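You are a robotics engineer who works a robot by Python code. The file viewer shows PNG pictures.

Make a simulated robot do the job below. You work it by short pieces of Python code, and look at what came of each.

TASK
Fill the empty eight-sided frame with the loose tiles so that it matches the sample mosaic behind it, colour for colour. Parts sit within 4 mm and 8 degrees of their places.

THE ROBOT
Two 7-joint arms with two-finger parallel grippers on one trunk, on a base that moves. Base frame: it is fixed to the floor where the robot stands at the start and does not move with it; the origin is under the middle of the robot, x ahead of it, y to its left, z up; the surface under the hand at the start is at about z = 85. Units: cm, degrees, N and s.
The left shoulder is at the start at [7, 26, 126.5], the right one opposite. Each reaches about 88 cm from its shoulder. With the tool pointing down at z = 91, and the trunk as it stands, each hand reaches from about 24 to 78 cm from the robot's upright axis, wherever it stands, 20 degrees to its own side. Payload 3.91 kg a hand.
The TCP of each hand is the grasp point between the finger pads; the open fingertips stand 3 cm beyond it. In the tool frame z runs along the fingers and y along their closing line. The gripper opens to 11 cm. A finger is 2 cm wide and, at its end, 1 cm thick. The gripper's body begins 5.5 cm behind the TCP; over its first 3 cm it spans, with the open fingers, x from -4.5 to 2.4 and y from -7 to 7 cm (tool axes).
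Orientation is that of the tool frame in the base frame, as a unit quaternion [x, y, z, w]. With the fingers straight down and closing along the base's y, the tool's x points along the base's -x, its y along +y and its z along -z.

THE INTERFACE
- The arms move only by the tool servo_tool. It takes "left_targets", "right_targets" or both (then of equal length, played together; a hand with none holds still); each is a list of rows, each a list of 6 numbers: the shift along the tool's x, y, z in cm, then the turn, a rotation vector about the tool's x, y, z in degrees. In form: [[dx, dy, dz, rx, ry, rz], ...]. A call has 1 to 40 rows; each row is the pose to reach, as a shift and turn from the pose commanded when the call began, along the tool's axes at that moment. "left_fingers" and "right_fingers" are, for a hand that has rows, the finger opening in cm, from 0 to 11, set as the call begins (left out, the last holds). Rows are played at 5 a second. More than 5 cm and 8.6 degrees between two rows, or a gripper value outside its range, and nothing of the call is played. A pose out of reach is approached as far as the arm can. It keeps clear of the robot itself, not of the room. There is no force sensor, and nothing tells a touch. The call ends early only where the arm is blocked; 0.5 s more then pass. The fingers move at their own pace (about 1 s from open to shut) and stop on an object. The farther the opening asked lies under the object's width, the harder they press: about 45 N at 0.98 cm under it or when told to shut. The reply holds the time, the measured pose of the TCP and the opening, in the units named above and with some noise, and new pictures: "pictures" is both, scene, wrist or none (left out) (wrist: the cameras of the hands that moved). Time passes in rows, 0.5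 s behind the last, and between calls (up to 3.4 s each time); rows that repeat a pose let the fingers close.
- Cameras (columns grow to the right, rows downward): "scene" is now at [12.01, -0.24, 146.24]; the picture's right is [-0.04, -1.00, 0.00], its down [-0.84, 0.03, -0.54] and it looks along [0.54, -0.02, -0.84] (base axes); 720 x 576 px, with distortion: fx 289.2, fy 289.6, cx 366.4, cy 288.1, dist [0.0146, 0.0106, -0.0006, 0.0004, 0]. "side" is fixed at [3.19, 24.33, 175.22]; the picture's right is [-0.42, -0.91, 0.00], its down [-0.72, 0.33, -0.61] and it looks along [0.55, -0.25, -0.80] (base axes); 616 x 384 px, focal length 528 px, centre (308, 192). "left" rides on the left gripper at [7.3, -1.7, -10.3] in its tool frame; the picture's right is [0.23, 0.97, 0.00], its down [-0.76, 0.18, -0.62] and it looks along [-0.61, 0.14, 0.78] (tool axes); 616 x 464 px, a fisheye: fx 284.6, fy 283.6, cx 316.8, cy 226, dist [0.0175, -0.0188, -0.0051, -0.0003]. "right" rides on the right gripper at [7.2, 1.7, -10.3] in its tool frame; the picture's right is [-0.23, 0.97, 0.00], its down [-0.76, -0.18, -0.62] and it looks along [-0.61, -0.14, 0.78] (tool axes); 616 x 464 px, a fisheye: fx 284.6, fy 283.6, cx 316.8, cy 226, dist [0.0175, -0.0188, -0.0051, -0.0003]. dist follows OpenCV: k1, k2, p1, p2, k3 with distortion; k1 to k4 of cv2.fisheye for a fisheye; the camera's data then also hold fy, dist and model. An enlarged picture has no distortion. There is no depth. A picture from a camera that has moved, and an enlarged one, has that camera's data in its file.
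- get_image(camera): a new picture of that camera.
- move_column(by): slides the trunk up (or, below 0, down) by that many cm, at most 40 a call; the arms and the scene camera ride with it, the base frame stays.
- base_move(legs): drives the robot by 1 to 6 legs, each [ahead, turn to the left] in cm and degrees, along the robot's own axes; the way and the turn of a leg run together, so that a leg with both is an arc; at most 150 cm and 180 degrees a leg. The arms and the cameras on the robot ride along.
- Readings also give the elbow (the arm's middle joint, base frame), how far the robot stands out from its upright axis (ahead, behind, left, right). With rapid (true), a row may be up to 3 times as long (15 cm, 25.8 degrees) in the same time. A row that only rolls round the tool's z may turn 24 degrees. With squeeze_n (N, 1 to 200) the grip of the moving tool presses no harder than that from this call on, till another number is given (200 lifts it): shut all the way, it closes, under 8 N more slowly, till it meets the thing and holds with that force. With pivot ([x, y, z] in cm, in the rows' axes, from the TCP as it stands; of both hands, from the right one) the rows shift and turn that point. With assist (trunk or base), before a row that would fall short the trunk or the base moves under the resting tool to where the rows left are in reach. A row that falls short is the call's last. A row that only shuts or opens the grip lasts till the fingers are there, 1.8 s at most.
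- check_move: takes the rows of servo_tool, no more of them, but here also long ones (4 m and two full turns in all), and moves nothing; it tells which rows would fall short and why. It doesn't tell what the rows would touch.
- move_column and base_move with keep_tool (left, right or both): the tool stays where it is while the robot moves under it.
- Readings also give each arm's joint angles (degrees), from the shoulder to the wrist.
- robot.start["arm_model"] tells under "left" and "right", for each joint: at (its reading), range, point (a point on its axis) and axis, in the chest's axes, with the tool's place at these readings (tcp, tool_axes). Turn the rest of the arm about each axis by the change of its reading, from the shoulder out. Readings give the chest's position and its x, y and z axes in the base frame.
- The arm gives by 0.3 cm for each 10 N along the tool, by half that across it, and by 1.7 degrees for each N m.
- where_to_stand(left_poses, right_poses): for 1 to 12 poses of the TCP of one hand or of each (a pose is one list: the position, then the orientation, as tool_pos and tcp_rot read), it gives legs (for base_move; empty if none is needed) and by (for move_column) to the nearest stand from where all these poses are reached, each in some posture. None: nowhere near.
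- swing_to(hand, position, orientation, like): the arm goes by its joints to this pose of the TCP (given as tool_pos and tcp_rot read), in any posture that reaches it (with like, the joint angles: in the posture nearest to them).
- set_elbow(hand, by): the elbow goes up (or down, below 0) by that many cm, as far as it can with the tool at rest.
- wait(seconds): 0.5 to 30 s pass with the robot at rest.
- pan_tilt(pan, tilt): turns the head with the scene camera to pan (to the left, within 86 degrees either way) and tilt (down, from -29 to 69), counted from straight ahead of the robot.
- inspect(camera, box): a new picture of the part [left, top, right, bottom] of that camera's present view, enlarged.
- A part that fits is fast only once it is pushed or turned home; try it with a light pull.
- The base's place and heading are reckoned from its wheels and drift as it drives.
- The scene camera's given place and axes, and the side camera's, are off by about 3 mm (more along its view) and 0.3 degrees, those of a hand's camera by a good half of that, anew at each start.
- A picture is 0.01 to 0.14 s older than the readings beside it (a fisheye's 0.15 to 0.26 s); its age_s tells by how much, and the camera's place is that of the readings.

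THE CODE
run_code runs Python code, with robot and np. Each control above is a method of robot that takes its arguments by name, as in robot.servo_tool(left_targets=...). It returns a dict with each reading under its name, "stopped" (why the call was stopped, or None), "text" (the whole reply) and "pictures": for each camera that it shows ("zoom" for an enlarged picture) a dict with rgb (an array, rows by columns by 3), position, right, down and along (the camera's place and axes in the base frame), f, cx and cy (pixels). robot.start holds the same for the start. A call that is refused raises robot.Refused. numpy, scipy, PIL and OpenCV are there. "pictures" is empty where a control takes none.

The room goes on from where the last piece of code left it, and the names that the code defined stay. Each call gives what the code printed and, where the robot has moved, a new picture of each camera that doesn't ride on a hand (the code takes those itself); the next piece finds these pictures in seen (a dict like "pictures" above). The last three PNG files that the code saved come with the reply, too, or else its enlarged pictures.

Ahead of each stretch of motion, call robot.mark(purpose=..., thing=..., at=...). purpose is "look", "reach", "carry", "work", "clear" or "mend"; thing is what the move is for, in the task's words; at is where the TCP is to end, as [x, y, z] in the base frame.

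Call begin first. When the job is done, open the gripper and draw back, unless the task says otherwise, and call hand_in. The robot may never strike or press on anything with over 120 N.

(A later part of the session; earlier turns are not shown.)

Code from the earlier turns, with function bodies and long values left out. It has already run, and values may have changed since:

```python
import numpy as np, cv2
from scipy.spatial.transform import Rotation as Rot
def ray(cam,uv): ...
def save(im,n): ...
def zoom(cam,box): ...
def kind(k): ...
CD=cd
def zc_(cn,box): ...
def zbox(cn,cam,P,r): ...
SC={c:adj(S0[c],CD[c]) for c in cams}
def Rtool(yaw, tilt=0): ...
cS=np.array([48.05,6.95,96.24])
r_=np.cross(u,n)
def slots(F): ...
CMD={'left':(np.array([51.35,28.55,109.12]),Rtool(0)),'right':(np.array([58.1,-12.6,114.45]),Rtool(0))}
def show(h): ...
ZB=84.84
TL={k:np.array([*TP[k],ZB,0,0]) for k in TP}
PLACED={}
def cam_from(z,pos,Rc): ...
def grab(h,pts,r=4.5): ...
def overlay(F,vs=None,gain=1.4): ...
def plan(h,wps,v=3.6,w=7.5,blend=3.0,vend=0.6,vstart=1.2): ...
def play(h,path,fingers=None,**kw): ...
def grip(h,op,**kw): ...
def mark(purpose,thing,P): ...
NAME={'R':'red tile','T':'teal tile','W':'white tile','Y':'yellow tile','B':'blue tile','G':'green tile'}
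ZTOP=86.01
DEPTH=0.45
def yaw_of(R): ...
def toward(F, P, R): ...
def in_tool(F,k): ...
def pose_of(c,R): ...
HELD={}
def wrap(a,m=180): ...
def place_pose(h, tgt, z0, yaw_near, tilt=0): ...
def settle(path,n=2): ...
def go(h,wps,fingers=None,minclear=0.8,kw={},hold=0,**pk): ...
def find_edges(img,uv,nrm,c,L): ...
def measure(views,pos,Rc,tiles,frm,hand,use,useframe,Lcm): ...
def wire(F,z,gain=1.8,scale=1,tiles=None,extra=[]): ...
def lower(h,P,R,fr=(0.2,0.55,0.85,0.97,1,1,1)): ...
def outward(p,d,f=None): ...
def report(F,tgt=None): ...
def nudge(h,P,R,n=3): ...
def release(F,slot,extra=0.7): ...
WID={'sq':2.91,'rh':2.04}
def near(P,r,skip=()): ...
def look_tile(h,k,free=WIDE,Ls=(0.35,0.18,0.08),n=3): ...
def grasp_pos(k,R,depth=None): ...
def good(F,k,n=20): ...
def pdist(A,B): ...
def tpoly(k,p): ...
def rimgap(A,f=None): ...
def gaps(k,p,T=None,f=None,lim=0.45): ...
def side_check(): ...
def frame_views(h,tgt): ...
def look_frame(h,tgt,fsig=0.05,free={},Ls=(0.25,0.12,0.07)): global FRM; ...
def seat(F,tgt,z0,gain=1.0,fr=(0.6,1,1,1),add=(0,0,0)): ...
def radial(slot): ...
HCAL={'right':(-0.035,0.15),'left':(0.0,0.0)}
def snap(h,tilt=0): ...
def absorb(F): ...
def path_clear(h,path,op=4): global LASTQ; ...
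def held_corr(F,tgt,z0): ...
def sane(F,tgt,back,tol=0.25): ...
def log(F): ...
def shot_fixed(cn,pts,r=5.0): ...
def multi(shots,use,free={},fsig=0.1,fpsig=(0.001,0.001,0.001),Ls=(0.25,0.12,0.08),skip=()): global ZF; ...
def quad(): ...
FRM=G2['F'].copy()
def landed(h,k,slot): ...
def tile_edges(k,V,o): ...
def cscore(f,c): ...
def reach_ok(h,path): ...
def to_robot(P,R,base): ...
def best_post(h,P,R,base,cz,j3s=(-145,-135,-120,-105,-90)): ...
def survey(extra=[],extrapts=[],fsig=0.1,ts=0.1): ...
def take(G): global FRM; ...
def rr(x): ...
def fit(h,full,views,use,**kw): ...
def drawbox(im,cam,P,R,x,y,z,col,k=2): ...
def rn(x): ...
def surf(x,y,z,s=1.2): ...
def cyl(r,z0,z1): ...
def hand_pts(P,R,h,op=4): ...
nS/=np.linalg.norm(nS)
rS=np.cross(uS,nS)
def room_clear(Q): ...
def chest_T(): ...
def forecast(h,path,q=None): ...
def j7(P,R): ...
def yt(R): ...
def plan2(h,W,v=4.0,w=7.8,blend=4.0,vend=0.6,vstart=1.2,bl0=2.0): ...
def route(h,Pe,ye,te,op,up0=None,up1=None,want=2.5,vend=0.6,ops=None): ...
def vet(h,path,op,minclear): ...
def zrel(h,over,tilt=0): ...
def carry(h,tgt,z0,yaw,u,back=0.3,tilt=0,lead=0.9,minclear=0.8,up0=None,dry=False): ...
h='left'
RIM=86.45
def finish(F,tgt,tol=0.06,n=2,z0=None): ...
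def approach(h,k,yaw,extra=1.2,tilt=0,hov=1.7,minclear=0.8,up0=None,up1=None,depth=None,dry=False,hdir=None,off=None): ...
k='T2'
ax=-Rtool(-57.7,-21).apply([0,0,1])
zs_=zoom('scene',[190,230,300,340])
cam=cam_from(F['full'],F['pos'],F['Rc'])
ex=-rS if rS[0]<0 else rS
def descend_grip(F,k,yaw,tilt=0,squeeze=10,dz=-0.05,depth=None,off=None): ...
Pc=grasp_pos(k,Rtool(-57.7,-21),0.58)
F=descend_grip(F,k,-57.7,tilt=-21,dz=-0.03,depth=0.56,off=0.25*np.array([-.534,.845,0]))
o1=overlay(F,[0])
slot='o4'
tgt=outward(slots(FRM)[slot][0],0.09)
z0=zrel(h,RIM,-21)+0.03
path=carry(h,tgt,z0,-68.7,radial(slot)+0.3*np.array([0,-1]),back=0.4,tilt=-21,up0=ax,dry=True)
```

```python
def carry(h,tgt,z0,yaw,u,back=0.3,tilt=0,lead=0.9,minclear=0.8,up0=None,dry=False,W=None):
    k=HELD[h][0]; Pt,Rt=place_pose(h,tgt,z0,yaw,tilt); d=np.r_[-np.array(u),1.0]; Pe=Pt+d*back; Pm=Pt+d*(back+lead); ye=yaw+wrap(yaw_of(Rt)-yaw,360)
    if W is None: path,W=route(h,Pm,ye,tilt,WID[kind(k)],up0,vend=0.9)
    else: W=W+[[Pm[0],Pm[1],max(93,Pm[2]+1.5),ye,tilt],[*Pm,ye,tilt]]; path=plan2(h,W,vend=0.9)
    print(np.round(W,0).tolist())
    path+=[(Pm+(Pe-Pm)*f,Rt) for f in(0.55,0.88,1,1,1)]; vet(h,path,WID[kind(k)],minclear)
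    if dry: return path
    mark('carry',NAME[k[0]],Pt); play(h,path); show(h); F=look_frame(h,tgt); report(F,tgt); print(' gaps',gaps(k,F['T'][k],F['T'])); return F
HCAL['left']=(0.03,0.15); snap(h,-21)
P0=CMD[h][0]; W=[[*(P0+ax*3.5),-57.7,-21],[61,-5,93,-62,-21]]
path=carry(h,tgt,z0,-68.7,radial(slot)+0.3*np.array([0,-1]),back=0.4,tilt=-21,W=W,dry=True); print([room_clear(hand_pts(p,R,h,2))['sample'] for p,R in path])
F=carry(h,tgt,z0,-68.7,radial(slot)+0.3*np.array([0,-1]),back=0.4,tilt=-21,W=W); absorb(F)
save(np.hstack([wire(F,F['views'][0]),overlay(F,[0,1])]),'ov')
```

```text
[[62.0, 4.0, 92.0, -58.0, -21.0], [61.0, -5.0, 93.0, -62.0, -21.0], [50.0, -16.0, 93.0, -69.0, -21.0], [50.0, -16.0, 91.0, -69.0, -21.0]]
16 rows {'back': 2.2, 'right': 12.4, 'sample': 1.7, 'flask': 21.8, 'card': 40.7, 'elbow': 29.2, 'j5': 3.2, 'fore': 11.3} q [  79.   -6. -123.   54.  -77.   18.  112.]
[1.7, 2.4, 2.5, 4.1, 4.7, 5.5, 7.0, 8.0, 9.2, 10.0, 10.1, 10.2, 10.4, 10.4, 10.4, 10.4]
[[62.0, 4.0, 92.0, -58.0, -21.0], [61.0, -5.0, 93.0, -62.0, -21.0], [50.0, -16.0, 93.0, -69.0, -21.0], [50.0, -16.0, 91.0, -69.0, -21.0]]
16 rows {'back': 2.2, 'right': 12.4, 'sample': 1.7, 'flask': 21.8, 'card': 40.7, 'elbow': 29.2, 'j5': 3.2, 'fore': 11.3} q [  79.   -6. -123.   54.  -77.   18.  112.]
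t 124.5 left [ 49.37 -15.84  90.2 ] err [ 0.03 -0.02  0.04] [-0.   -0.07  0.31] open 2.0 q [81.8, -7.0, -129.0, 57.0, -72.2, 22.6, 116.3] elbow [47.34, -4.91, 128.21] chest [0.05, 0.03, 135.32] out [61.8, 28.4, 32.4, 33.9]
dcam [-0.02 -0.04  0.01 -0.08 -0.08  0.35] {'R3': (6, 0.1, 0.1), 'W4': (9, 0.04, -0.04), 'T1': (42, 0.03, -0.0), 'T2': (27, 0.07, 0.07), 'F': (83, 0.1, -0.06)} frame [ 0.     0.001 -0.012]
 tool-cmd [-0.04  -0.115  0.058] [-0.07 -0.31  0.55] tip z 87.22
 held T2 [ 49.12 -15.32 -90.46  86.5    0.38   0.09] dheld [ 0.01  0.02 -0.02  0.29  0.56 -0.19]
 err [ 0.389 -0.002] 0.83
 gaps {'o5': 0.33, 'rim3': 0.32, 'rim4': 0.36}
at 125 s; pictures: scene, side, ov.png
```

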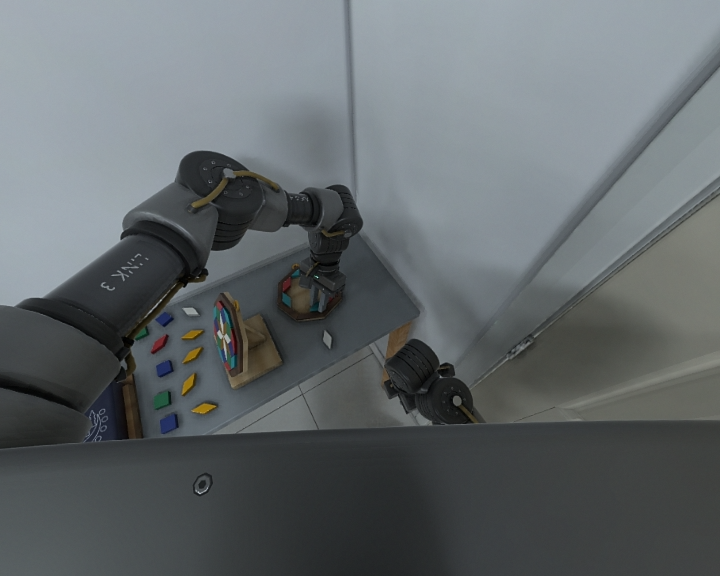

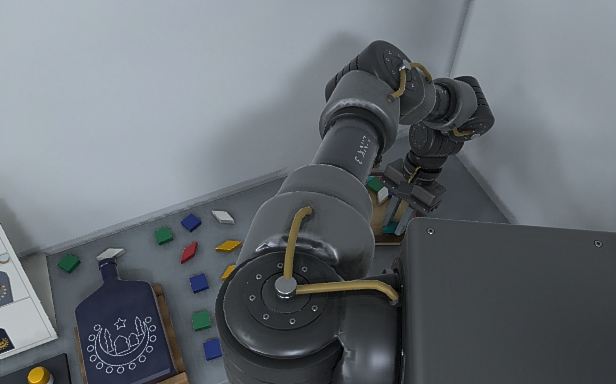

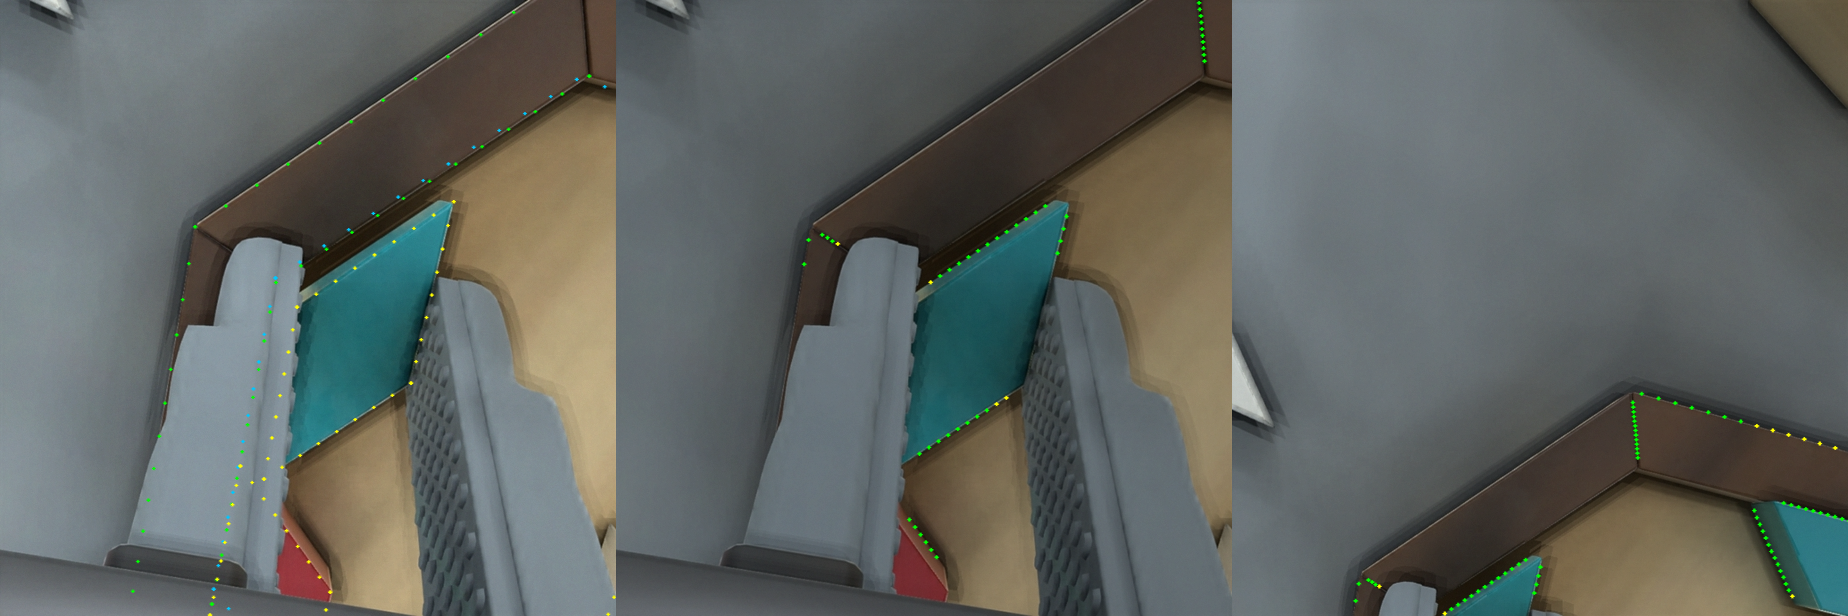

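```python
def move_frame(d):
    global FRM
    for j in PLACED.values(): TL[j][:2]=FRM[:2]+R2_(d[2])@(TL[j][:2]-FRM[:2])+d[:2]; TL[j][2]+=d[2]
    FRM=FRM+d
def R2_(a): a=np.radians(a); return np.array([[np.cos(a),-np.sin(a)],[np.sin(a),np.cos(a)]])
def reg_frame(h):
    ks=[j for j in near(FRM,22) if j not in PLACED.values() and j!=HELD.get(h,[0])[0]][:3]
    full,views=grab(h,[np.r_[TL[j][:2],85.5] for j in ks]+quad(),r=5)
    F_=fit(h,full,views,ks,fsig=0.15); print('reg',ks,F_['dcam'].round(2),(F_['F']-FRM).round(3),F_['stat']); return F_
Fr=reg_frame(h)
move_frame(Fr['F']-FRM); tgt=outward(slots(FRM)[slot][0],0.09)
F=look_frame(h,tgt); report(F,tgt); absorb(F)
print({s:(TL[j][:2]-slots(FRM)[s][0][:2]).round(2).tolist() for s,j in PLACED.items()})
F=seat(F,tgt,z0); F=finish(F,tgt,tol=0.08,n=1); save(wire(F,F['views'][0]),'ov')
```

```text
reg ['W3'] [-0.02 -0.02 -0.01  0.01 -0.1   0.03] [-0.021 -0.009 -0.453] {'W3': (56, 0.04, 0.04), 'T2': (27, 0.06, 0.06), 'F': (78, 0.04, -0.01)}
dcam [-0.01 -0.01  0.02 -0.05 -0.04  0.04] {'R3': (5, 0.11, 0.11), 'W4': (9, 0.04, -0.04), 'T1': (42, 0.03, -0.01), 'T2': (27, 0.06, 0.06), 'F': (87, 0.07, -0.01)} frame [ 0.     0.    -0.001]
 tool-cmd [-0.046 -0.096  0.061] [-0.04 -0.27  0.24] tip z 87.22
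 held T2 [ 49.12 -15.3  -90.76  86.51   0.42   0.13] dheld [ 0.01  0.02 -0.02  0.29  0.57 -0.18]
 err [ 0.405 -0.024] 0.97
{'o5': [-0.1, -0.05], 'o6': [-0.05, -0.09], 'o7': [0.03, -0.06], 'o0': [0.09, -0.02], 'q6': [-0.04, -0.17], 'q7': [0.04, -0.01], 's7': [-0.0, -0.1], 'o1': [-0.02, 0.1], 'o2': [0.0, 0.06]}
step [-0.412  0.022 -0.479] -0.67
dcam [-0.03 -0.02  0.09 -0.04 -0.04  0.09] {'R3': (6, 0.08, 0.08), 'W4': (8, 0.04, -0.04), 'T1': (42, 0.03, -0.01), 'T2': (14, 0.01, 0.01), 'F': (87, 0.07, -0.0)} frame [-0.    -0.    -0.002]
 tool-cmd [ 0.045 -0.108  0.218] [-0.06 -0.32 -0.04] tip z 86.90
 held T2 [ 48.82 -15.32 -92.    86.16  -0.01  -0.28] dheld [-0.03  0.02 -0.01  0.02  0.06  0.01]
 err [ 0.104 -0.048] -0.26
 gaps {'o5': 0.16, 'rim3': 0.11, 'rim4': 0.07}
step [-0.15   0.069  0.   ] 0.0
dcam [ 0.18 -0.    0.02 -0.07 -0.07  0.22] {'R3': (7, 0.08, 0.08), 'W4': (8, 0.05, -0.05), 'T1': (42, 0.03, -0.01), 'T2': (14, 0.01, 0.01), 'F': (87, 0.07, -0.02)} frame [-0.    -0.    -0.006]
 tool-cmd [ 0.16  -0.15   0.187] [-0.08 -0.34  0.02] tip z 86.87
 held T2 [ 48.79 -15.31 -91.83  86.13  -0.14  -0.34] dheld [-0.05  0.01 -0.01  0.06 -0.05 -0.1 ]
 err [ 0.071 -0.037] -0.09
 gaps {'o5': 0.16, 'rim3': 0.08, 'rim4': 0.05}
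at 126 s; pictures: scene, side, ov.png
```

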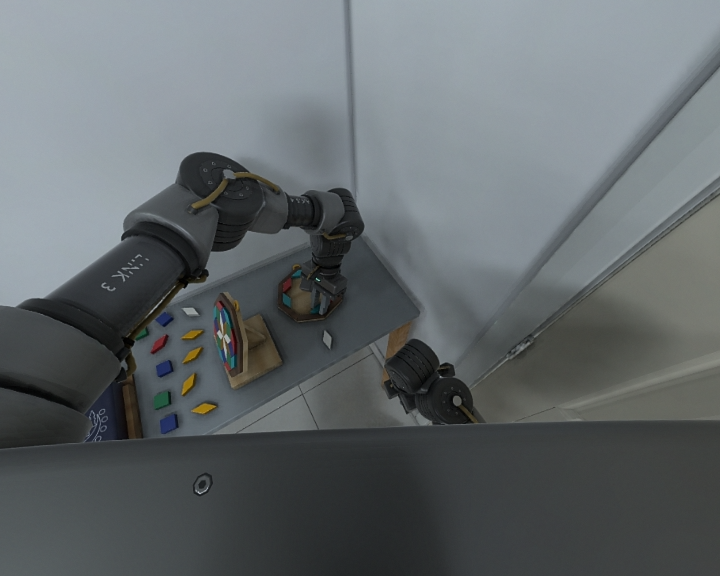

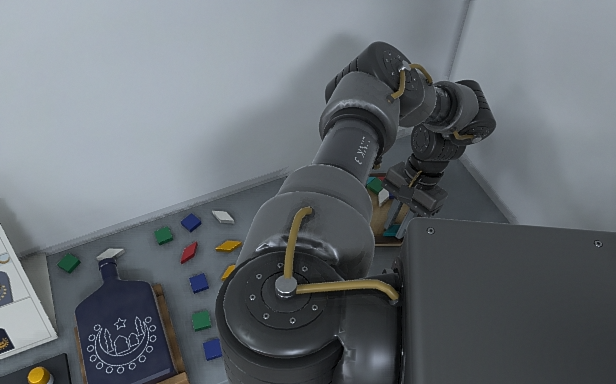

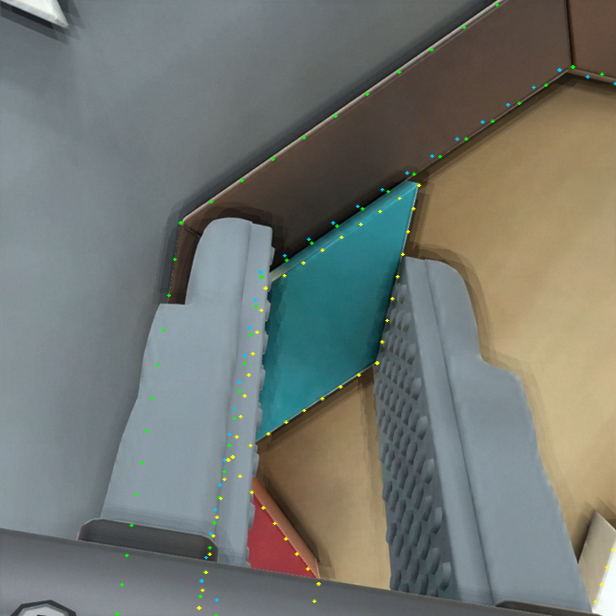

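```python
absorb(F); release(F,slot); F=landed(h,k,slot); o1=wire(F,F['views'][0])
k='R1'; F=approach(h,k,-76); F=descend_grip(F,k,-76,dz=-0.08); snap(h); save(np.hstack([o1,overlay(F,[0])]),'ov')
```

```text
landed T2 [-0.02  0.    0.26] (28, 0.01, 0.0) vs slot [-0.04 -0.03] {'o5': 0.16, 'rim3': 0.05, 'rim4': 0.03}
[[49.0, -16.0, 93.0, -70.0, -21.0], [64.0, 4.0, 100.0, -73.0, -9.0], [61.0, 24.0, 93.0, -76.0, 0.0], [61.0, 24.0, 90.0, -76.0, 0.0]]
19 rows {'back': 3.6, 'right': 12.5, 'sample': 2.7, 'flask': 6.3, 'card': 17.1, 'elbow': 29.2, 'j5': 4.6, 'fore': 16.4} q [  91.   62. -136.   96.  -45.   -3.   76.]
t 130.6 left [61.31 23.43 90.17] err [-0.05 -0.1  -0.09] [ 0.07  0.09 -0.03] open 3.28 q [83.2, 64.4, -122.4, 94.8, -51.9, -5.8, 73.0] elbow [51.31, 38.61, 131.6] chest [-0.01, 0.02, 135.38] out [47.5, 28.4, 66.6, 33.9]
dcam [ 0.12  0.3  -0.09  0.05 -0.02  0.08] {'R1': (42, 0.04, -0.03), 'G2': (42, 0.03, 0.03), 'B1': (6, 0.06, -0.04), 'B2': (42, 0.03, 0.02)} frame [0. 0. 0.]
 tool-cmd [0.019 0.171 0.033] [ 0.07 -0.02 -0.05] tip z 87.29
 tile moved [ 0.   -0.01  0.19]
t 133.2 left [61.32 23.38 88.42] err [-0.02  0.03 -0.03] [-0.02  0.05 -0.25] open 2.0 q [80.3, 63.1, -122.2, 92.8, -49.4, -6.1, 72.5] elbow [51.59, 38.3, 130.45] chest [-0.0, 0.01, 135.38] out [47.5, 28.4, 66.2, 34.0]
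dcam [ 0.08  0.32 -0.08  0.06 -0.04  0.08] {'R1': (30, 0.01, 0.0), 'G2': (42, 0.01, -0.0), 'B1': (21, 0.01, -0.01), 'B2': (56, 0.03, 0.03)} frame [0. 0. 0.]
 tool-cmd [-0.094  0.222 -0.004] [ 0.04 -0.04 -0.17] tip z 85.44
 in hand [-0.087  0.033  3.035] [22.57 -0.01  0.04] depth 0.57
at 133 s; pictures: scene, side, ov.png
```

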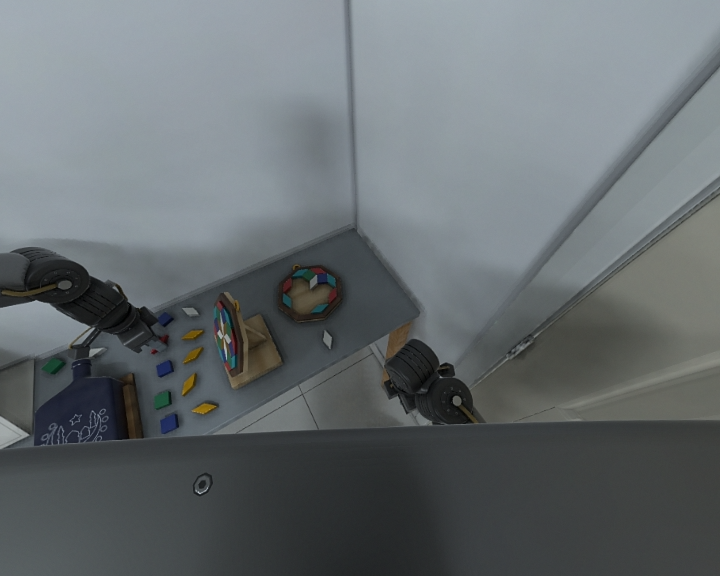

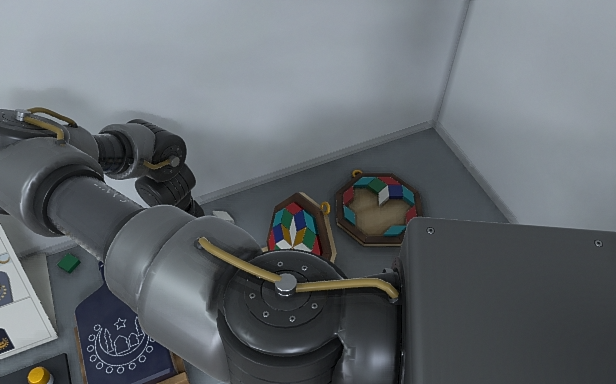

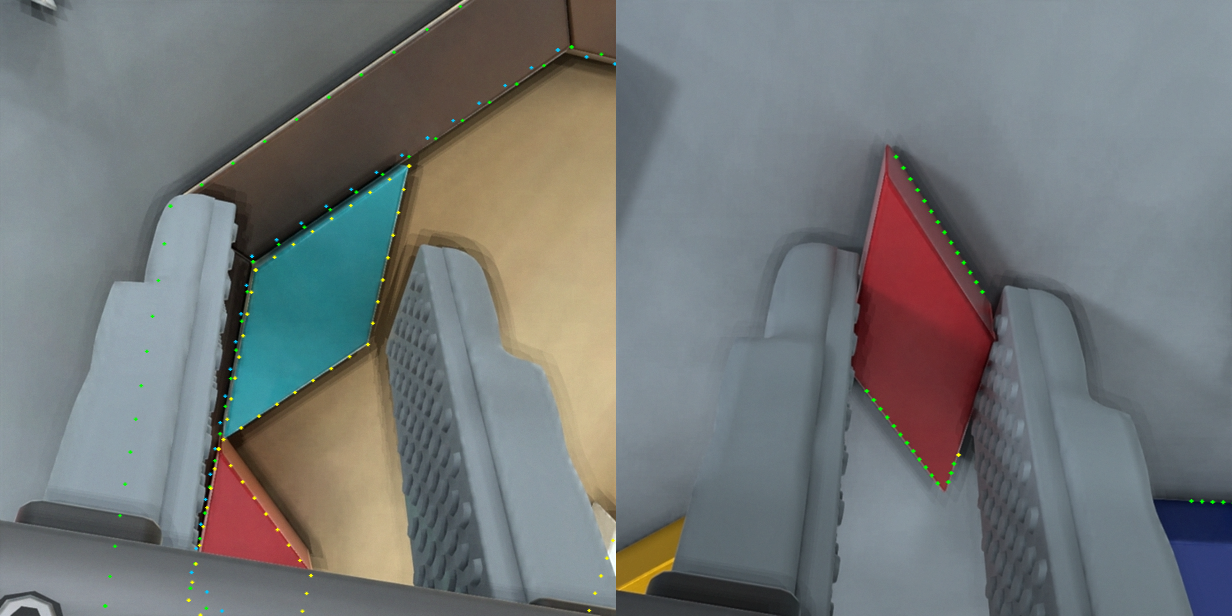

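```python
CD['scene']=np.r_[Rot.from_euler('z',-30,degrees=True).apply(CD['scene'][:3]),Rot.from_euler('z',-30,degrees=True).apply(CD['scene'][3:])]
def survey(extra=['W3'],fsig=0.15,ts=0.06,cams_=('side','scene'),quiet=False):
    extra=[j for j in extra if j not in PLACED.values() and j!=HELD.get('left',[0])[0]]
    sh=[shot_fixed(c,quad()+([np.r_[TL[j][:2],85.5] for j in extra] if c=='scene' else [])) for c in cams_]
    G0=multi(sh,[],fsig=fsig,Ls=(0.35,0.15)); d=G0['F']-FRM; move_frame(d)
    G=multi(sh,list(PLACED.values())+extra,free={j:[ts,ts,ts*10,.002,.02,.02] for j in PLACED.values()},fsig=0.05,Ls=(0.15,0.08))
    print('frame moved',(d+G['F']-FRM).round(3),'now',G['F'].round(2),'cams',G['x'][6:6+6*len(sh)].round(2),'F',G['stat']['F'])
    for s,j in PLACED.items(): print(' ',s,j,G['stat'].get(j),(G['T'][j][:2]-slots(G['F'])[s][0][:2]).round(2),round(wrap(G['T'][j][2]-slots(G['F'])[s][0][2],90 if kind(j)=='sq' else 180),1),gaps(j,G['T'][j],G['T'],G['F'],0.3))
    return G
G=survey()
z=zc_('side',zbox('side',SC['side'],[*FRM[:2],86],10)); save(wire(G['Fs'][0],z,gain=1.3,scale=1.6,tiles=list(PLACED.values())),'ov')
```

```text
frame moved [-0.243  0.041  0.021] now [ 55.25 -15.44  -1.72] cams [ 0.   -0.    0.   -0.   -0.    0.   -0.09 -0.12  0.01 -0.    0.   -0.12] F (295, 0.09, -0.02)
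  o5 R3 (69, 0.07, 0.03) [-0.1  -0.05] -0.2 {'o6': 0.21, 'o4': 0.17, 'rim4': -0.03, 'rim5': -0.01}
  o6 T3 (84, 0.05, 0.04) [-0.03 -0.08] 0.1 {'o5': 0.21, 'o7': 0.19, 'q6': 0.06, 'rim5': -0.0, 'rim6': 0.02}
  o7 R4 (56, 0.02, -0.01) [ 0.04 -0.06] -0.1 {'o6': 0.19, 'o0': 0.18, 'q6': 0.13, 'q7': 0.11, 's7': 0.19, 'rim6': 0.02, 'rim7': 0.02}
  o0 T4 (88, 0.04, 0.01) [ 0.05 -0.02] 0.1 {'o7': 0.18, 'q7': 0.11, 'o1': 0.29, 'rim0': 0.04, 'rim7': 0.03}
  q6 B4 (88, 0.07, 0.06) [-0.04 -0.1 ] 0.1 {'o6': 0.06, 'o7': 0.13, 'q7': 0.21, 's7': 0.06, 'rim6': 0.02}
  q7 G4 (85, 0.03, 0.02) [ 0.03 -0.02] 0.3 {'o7': 0.11, 'o0': 0.11, 'q6': 0.21, 's7': 0.17, 'rim7': 0.07}
  s7 W4 (112, 0.04, -0.03) [-0.04 -0.12] -0.1 {'o7': 0.19, 'q6': 0.06, 'q7': 0.17}
  o1 R2 (96, 0.04, 0.03) [-0.07  0.09] -0.0 {'o0': 0.29, 'o2': 0.1, 'rim0': 0.12, 'rim1': 0.03}
  o2 T1 (69, 0.06, -0.01) [0.01 0.09] -0.3 {'o1': 0.1, 'rim1': -0.0, 'rim2': -0.01}
  o4 T2 (56, 0.03, 0.0) [-0.1  -0.01] 0.1 {'o5': 0.17, 'rim3': -0.0, 'rim4': -0.01}
at 133 s; pictures: ov.png
```

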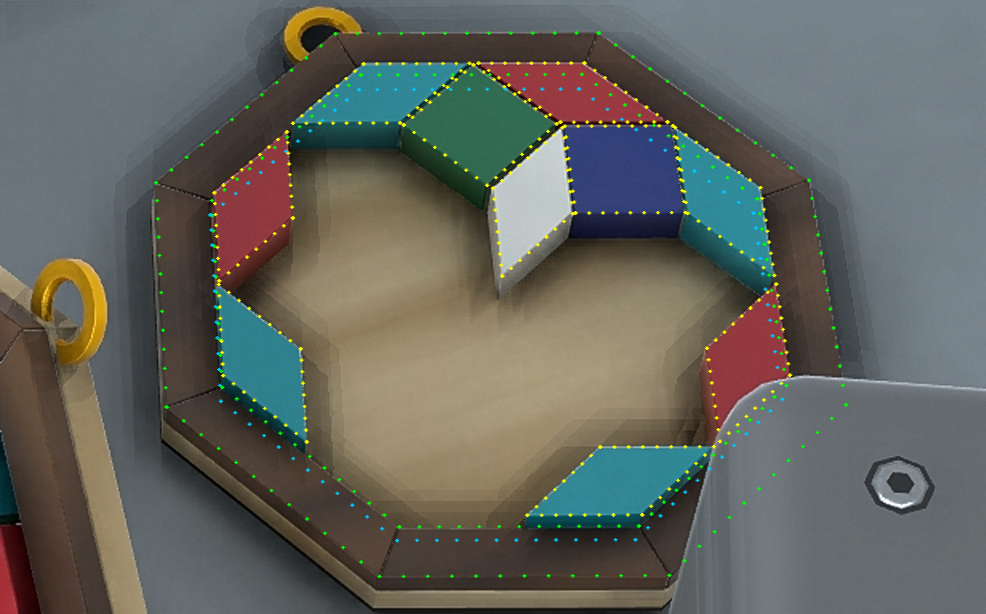

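```python
take(G)
slot='o3'; tgt=outward(slots(FRM)[slot][0],0.065); z0=zrel(h,RIM)+0.02; print(z0,gaps(k,tgt))
F=carry(h,tgt,z0,-158.7,radial(slot),back=0.5); absorb(F)
if sane(F,tgt,0.5): F=seat(F,tgt,z0)
save(np.hstack([wire(F,F['views'][0]),overlay(F,[0,1])]),'ov')
```

```text
85.98717308080822 {'o2': 0.21, 'o4': 0.21, 'rim2': 0.02, 'rim3': 0.02}
[[61.0, 23.0, 93.0, -76.0, 0.0], [64.0, 4.0, 100.0, -118.0, 0.0], [52.0, -11.0, 97.0, -159.0, 0.0], [52.0, -11.0, 91.0, -159.0, 0.0]]
22 rows {'back': 4.1, 'right': 23.3, 'sample': 2.5, 'flask': 5.0, 'card': 17.3, 'elbow': 41.8, 'j5': 4.8, 'fore': 10.2} q [  84.   17. -122.   91.  -57.   -6.   34.]
t 137.9 left [ 51.22 -10.74  90.11] err [0.19 0.08 0.02] [-0.17  0.32  0.34] open 2.0 q [84.4, 16.4, -122.9, 91.0, -55.3, -5.7, 35.0] elbow [54.98, 8.08, 130.27] chest [-0.01, -0.01, 135.4] out [55.9, 28.4, 42.0, 34.0]
dcam [ 0.26  0.07 -0.09 -0.11  0.06 -0.03] {'T1': (28, 0.03, 0.0), 'T2': (9, 0.03, -0.03), 'R2': (28, 0.08, 0.05), 'R3': (42, 0.02, 0.02), 'W4': (43, 0.03, -0.02), 'G4': (42, 0.1, 0.1), 'B4': (20, 0.14, 0.03), 'R1': (30, 0.07, 0.07), 'F': (149, 0.13, -0.01)} frame [-0.003  0.     0.003]
 tool-cmd [0.094 0.006 0.03 ] [-0.48  0.4   0.28] tip z 87.12
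 held R1 [  51.03  -10.92 -136.79   86.54   -0.73    0.5 ] dheld [-0.02  0.02 -0.02 -0.2  -0.18  0.36]
 err [ 0.406 -0.405] -0.08
 gaps {'o2': 0.42, 'o4': 0.43}
step [-0.406  0.405 -0.554] 0.0
dcam [ 0.27  0.05 -0.03 -0.06  0.07  0.08] {'T2': (3, 0.44, -0.44), 'T1': (28, 0.02, 0.01), 'R2': (28, 0.03, 0.02), 'R3': (49, 0.05, 0.04), 'W4': (43, 0.03, -0.03), 'G4': (56, 0.13, 0.13), 'B4': (22, 0.22, 0.06), 'R1': (30, 0.06, 0.06), 'F': (146, 0.09, -0.04)} frame [-0.002  0.001 -0.005]
 tool-cmd [ 0.122 -0.039  0.108] [-0.54  0.4   0.36] tip z 86.64
 held R1 [  50.65  -10.56 -136.72   86.06   -0.78    0.47] dheld [-0.02  0.01 -0.02 -0.19 -0.15  0.37]
 err [ 0.029 -0.046] -0.01
 gaps {'o2': 0.24, 'o4': 0.21, 'rim2': 0.08, 'rim3': 0.07}
at 139 s; pictures: scene, side, ov.png
```

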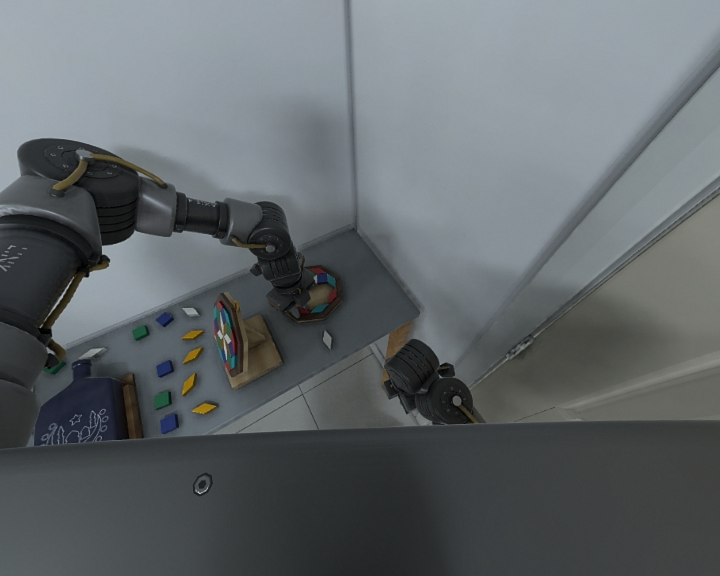

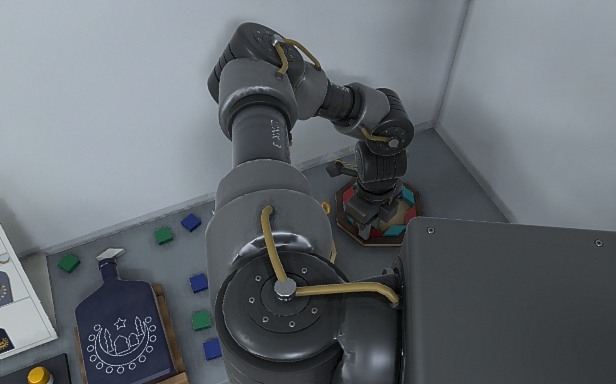

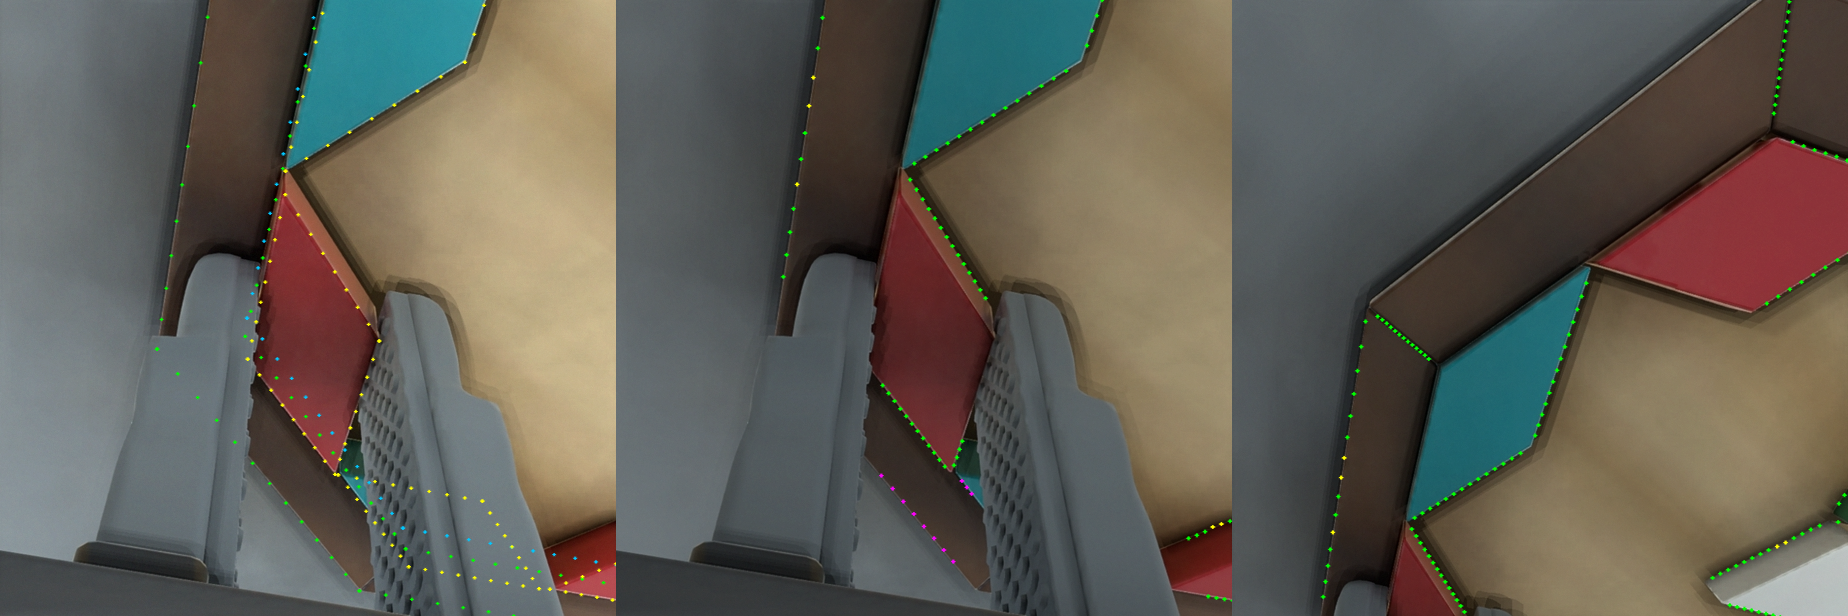

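```python
absorb(F); release(F,slot); F=landed(h,k,slot)
import inspect as _i
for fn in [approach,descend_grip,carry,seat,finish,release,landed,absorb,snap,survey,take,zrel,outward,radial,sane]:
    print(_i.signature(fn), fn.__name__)
```

```text
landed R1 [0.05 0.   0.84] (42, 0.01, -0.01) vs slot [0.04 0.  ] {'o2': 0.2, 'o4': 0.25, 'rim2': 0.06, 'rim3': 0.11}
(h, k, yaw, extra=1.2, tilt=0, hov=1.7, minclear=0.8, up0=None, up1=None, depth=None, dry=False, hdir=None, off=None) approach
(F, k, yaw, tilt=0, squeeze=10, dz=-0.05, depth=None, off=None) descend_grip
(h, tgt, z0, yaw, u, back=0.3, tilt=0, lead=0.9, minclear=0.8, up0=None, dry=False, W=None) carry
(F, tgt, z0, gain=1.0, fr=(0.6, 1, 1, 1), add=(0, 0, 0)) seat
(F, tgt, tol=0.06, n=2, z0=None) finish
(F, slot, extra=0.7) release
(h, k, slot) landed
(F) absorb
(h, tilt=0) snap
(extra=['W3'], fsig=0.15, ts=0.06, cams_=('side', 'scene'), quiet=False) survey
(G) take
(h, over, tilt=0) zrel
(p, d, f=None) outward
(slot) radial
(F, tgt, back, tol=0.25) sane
at 139 s; pictures: scene, side, 740_zoom.png, 741_zoom.png, 742_zoom.png
```

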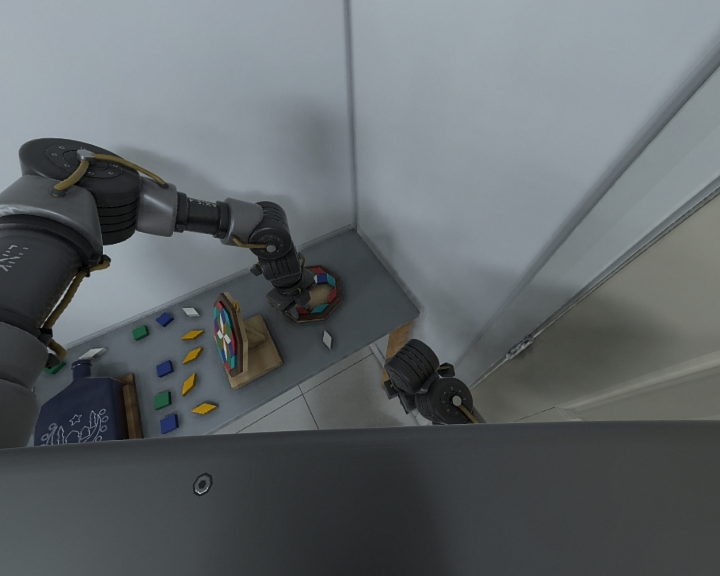

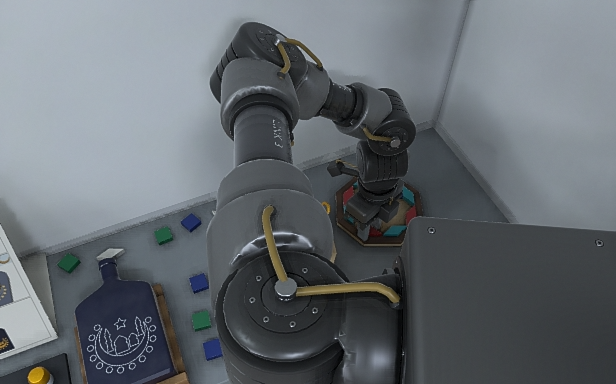

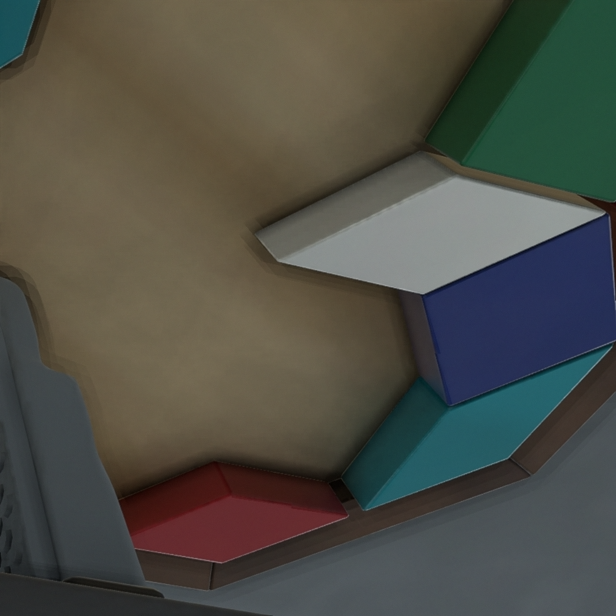

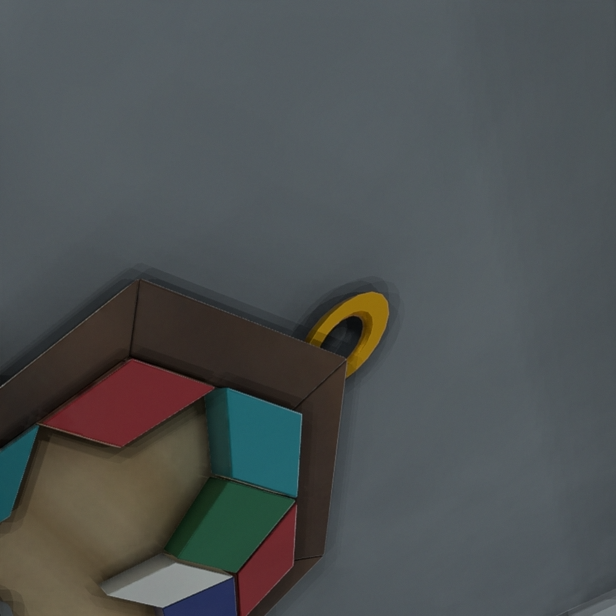

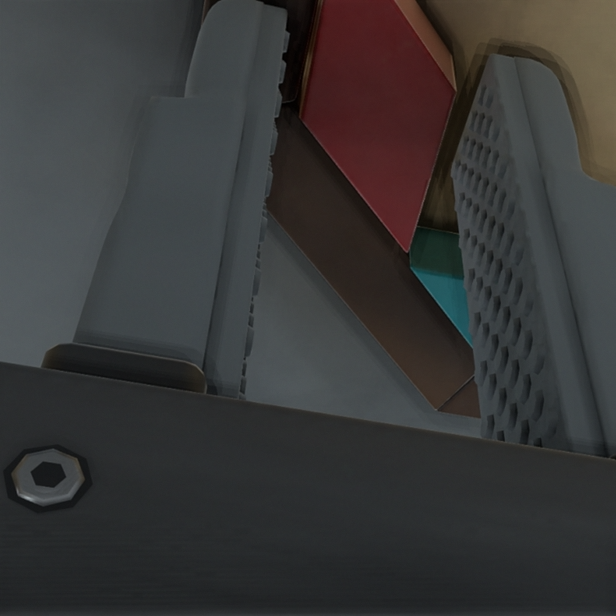

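```python
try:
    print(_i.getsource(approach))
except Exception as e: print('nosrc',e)
import dis
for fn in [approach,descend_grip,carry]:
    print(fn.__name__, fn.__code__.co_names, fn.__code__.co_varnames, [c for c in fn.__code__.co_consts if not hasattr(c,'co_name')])
print(TL); print(PLACED); print(FRM, CMD[h][0], DEPTH)
ax=-Rtool(36.2,20).apply([0,0,1]); print(ax)
r_=approach(h,'G1',36.2,tilt=20,depth=0.55,up1=ax,hdir=ax,dry=True)
print(type(r_))
```

```text
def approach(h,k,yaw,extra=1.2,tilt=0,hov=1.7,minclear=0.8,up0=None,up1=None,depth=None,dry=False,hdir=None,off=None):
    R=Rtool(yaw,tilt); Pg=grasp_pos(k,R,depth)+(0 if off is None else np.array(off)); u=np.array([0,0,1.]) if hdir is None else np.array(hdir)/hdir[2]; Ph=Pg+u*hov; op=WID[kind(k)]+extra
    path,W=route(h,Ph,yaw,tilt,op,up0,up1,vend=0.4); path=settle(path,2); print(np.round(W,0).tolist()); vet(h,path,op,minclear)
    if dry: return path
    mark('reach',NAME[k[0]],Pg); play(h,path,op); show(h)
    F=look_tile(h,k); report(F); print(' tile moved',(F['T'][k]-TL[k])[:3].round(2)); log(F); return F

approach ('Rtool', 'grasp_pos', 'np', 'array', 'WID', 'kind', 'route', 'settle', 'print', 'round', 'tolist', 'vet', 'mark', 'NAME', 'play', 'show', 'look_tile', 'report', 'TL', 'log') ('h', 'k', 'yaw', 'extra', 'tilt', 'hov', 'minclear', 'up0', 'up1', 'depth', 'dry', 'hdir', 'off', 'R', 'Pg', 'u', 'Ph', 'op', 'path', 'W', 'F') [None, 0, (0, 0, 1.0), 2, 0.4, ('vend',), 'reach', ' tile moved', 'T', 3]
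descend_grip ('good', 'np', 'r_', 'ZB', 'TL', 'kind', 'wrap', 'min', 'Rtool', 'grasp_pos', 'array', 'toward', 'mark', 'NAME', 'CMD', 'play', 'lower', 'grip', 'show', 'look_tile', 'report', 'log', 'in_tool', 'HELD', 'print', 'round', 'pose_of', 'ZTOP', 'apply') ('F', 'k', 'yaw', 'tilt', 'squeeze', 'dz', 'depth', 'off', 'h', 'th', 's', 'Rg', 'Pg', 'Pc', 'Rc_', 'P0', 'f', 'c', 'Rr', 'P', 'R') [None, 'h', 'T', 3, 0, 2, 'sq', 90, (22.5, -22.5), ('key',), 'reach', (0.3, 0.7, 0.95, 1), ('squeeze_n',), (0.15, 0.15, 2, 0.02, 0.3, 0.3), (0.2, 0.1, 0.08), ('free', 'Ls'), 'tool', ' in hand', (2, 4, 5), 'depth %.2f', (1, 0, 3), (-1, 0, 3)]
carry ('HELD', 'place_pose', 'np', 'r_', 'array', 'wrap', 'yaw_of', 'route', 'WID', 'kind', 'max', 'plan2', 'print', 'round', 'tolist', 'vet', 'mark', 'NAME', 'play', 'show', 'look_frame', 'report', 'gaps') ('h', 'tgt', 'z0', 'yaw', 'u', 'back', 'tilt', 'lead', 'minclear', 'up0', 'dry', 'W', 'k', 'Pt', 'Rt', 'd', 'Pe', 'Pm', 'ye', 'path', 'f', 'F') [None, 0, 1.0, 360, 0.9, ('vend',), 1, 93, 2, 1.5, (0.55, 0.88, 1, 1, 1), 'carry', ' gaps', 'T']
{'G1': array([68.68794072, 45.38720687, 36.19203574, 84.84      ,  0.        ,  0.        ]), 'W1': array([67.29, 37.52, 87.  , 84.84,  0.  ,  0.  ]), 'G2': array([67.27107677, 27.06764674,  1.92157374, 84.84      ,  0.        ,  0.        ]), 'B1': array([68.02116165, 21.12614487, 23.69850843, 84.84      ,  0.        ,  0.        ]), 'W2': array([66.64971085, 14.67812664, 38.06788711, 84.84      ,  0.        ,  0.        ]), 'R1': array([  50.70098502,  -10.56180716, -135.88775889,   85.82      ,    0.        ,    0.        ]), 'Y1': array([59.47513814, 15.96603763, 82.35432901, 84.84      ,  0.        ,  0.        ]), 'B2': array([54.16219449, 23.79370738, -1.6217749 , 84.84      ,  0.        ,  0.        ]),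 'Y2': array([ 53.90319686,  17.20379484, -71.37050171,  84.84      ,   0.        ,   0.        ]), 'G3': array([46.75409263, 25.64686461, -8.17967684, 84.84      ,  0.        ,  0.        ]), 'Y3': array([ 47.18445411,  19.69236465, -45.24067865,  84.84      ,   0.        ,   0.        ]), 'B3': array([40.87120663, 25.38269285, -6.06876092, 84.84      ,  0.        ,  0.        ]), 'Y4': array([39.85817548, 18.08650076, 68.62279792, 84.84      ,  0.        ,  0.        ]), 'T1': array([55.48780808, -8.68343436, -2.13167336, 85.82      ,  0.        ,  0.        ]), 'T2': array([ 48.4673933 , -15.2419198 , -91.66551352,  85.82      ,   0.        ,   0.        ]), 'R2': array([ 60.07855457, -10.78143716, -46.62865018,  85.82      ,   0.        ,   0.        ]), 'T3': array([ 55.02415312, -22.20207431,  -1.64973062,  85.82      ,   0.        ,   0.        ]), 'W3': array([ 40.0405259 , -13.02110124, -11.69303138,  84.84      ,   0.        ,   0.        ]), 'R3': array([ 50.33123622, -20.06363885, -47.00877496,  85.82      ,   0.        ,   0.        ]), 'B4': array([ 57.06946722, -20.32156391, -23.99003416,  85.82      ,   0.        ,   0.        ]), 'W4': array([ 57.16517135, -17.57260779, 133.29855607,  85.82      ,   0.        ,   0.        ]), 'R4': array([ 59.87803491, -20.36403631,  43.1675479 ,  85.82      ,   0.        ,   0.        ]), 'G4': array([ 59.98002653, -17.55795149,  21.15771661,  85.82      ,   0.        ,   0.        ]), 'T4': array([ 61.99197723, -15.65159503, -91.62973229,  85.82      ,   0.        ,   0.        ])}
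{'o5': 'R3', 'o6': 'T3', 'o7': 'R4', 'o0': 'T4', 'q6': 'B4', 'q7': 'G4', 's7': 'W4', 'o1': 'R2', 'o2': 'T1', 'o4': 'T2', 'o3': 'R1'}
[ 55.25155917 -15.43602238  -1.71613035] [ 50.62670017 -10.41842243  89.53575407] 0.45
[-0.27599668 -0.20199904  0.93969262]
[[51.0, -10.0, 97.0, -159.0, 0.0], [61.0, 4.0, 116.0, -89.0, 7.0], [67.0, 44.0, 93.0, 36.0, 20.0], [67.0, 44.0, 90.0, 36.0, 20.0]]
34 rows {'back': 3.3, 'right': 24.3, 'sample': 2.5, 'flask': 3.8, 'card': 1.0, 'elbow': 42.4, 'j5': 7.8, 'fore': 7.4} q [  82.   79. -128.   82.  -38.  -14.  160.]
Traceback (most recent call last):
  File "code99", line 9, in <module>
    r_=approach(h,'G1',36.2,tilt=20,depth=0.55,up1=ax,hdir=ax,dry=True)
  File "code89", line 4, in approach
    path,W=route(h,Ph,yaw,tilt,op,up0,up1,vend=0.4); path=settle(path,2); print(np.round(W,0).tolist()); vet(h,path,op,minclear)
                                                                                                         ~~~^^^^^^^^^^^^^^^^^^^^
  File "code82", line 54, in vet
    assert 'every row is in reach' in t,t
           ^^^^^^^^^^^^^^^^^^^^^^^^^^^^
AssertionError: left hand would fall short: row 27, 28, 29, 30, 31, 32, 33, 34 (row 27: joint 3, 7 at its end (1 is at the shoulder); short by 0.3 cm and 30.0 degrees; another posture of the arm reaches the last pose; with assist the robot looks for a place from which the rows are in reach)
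at 139 s; pictures: scene, side
```

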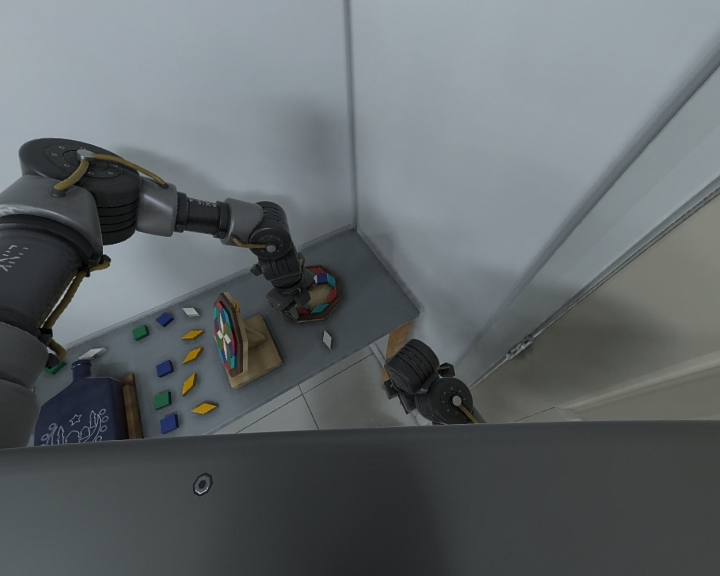

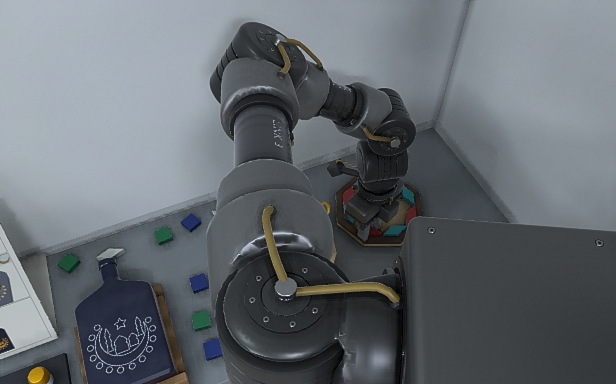

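```python
show(h)
print([ (j['at'],j['range']) for j in robot.start['arm_model']['left']['joints']] if 'joints' in robot.start['arm_model']['left'] else robot.start['arm_model']['left'])
```

```text
t 139.4 left [ 50.68 -10.34  89.57] err [0.05 0.08 0.03] [-0.04  0.23  0.23] open 2.71 q [83.9, 16.5, -123.1, 91.7, -55.2, -6.6, 35.2] elbow [54.78, 7.9, 129.67] chest [0.02, -0.12, 135.47] out [55.5, 28.4, 42.0, 34.0]
{'at': [111.36, 38.38, -105.59, 105.32, -83.65, 15.53, 155.54], 'range': [[-66.0, 170.0], [-23.0, 147.0], [-147.0, 147.0], [2.0, 144.0], [-84.0, 84.0], [-115.0, 115.0], [-172.0, 172.0]], 'point': [[6.97, 18.77, 0.01], [6.97, 26.0, 0.01], [15.26, 33.05, 3.25], [36.63, 47.15, 10.72], [49.53, 27.68, 9.07], [51.41, 28.54, 1.6], [51.41, 28.54, -3.9]], 'axis': [[0.0, -1.0, -0.0001], [-0.3644, -0.0001, 0.9312], [-0.73, -0.6208, -0.2857], [0.1956, 0.2108, -0.9578], [-0.8771, -0.3992, -0.267], [-0.4143, 0.9101, 0.0002], [0.0008, 0.0001, 1.0]], 'slides': [False, False, False, False, False, False, False], 'tcp': [51.4, 28.54, -17.4], 'tool_axes': [[-1.0, -0.0002, 0.0008], [-0.0002, 1.0, -0.0001], [-0.0008, -0.0001, -1.0]]}
at 139 s; pictures: none, as the robot has not moved
```

```python
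def tryW(W,op=4.1):
    path=plan2(h,W,vend=0.4); 
    c=path_clear(h,path,op); t=reach_ok(h,path); print(len(path),c,LASTQ.round(),'\n   ',t[:230]); return path
for tilt in (20,15,25):
    R=Rtool(36.2,tilt); Pg=grasp_pos('G1',R,0.55); ax=-R.apply([0,0,1]); u=ax/ax[2]
    Ph=Pg+u*1.7; B=Pg+u*5
    print('tilt',tilt,Pg)
    tryW([[51,-10.4,97,-159,0],[61,4,116,-89,7],[*B,36.2,tilt],[*Pg,36.2,tilt]])
tilt=20;R=Rtool(36.2,tilt); Pg=grasp_pos('G1',R,0.55); ax=-R.apply([0,0,1]); u=ax/ax[2]; B=Pg+u*5
for y in (0,10,20,30):
    print(y); tryW([[51,-10.4,97,-159,0],[61,4,116,-89,7],[*B,y,tilt],[*Pg,y,tilt]])
```

```text
tilt 20 [67.85995068 44.78120976 88.62109801]
32 {'back': 2.8, 'right': 24.3, 'sample': 2.5, 'flask': 3.4, 'card': 1.0, 'elbow': 42.4, 'j5': 7.4, 'fore': 6.4} [  79.   76. -129.   78.  -34.  -12.  161.] 
    left hand would fall short: row 27, 28, 29, 30, 31, 32 (row 27: joint 3, 7 at its end (1 is at the shoulder); short by 0.4 cm and 27.0 degrees; another posture of the arm reaches the last pose; with assist the robot looks for a pl
tilt 15 [68.06137063 44.92862688 88.61659652]
32 {'back': 2.2, 'right': 24.3, 'sample': 2.5, 'flask': 4.1, 'card': 0.5, 'elbow': 42.4, 'j5': 6.1, 'fore': 5.3} [  78.   75. -128.   73.  -36.   -4.  159.] 
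    left hand would fall short: row 27, 28, 29, 30, 31, 32 (row 27: joint 3, 7 at its end (1 is at the shoulder); short by 0.3 cm and 30.0 degrees; another posture of the arm reaches the last pose; with assist the robot looks for a pl
tilt 25 [67.66483223 44.63840465 88.60154162]
32 {'back': 3.2, 'right': 24.3, 'sample': 2.5, 'flask': 2.5, 'card': 1.4, 'elbow': 42.4, 'j5': 8.7, 'fore': 7.4} [  79.   77. -131.   82.  -31.  -20.  163.] 
    left hand would fall short: row 27, 28, 29, 30, 31, 32 (row 27: joint 3, 7 at its end (1 is at the shoulder); short by 0.2 cm and 25.0 degrees; another posture of the arm reaches the last pose; with assist the robot looks for a pl
0
28 {'back': 4.5, 'right': 24.3, 'sample': 2.5, 'flask': 2.8, 'card': 0.0, 'elbow': 42.4, 'j5': 8.4, 'fore': 5.6} [  80.   81. -134.   77.  -19.   -2.  123.] 
    every row is in reach
10
29 {'back': 4.0, 'right': 24.3, 'sample': 2.5, 'flask': 3.2, 'card': 0.0, 'elbow': 42.4, 'j5': 8.5, 'fore': 5.8} [  80.   80. -133.   78.  -23.   -6.  133.] 
    every row is in reach
20
30 {'back': 3.6, 'right': 24.3, 'sample': 2.5, 'flask': 3.5, 'card': 0.3, 'elbow': 42.4, 'j5': 8.6, 'fore': 6.0} [  79.   79. -131.   79.  -27.   -9.  144.] 
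    every row is in reach
30
31 {'back': 3.3, 'right': 24.3, 'sample': 2.6, 'flask': 3.6, 'card': 0.7, 'elbow': 42.4, 'j5': 8.1, 'fore': 6.3} [  79.   77. -130.   78.  -31.  -11.  154.] 
    left hand would fall short: row 27, 28, 29, 30, 31 (row 27: joint 3, 7 at its end (1 is at the shoulder); short by 0.3 cm and 30.0 degrees; another posture of the arm reaches the last pose; with assist the robot looks for a place
at 139 s; pictures: scene, side
```

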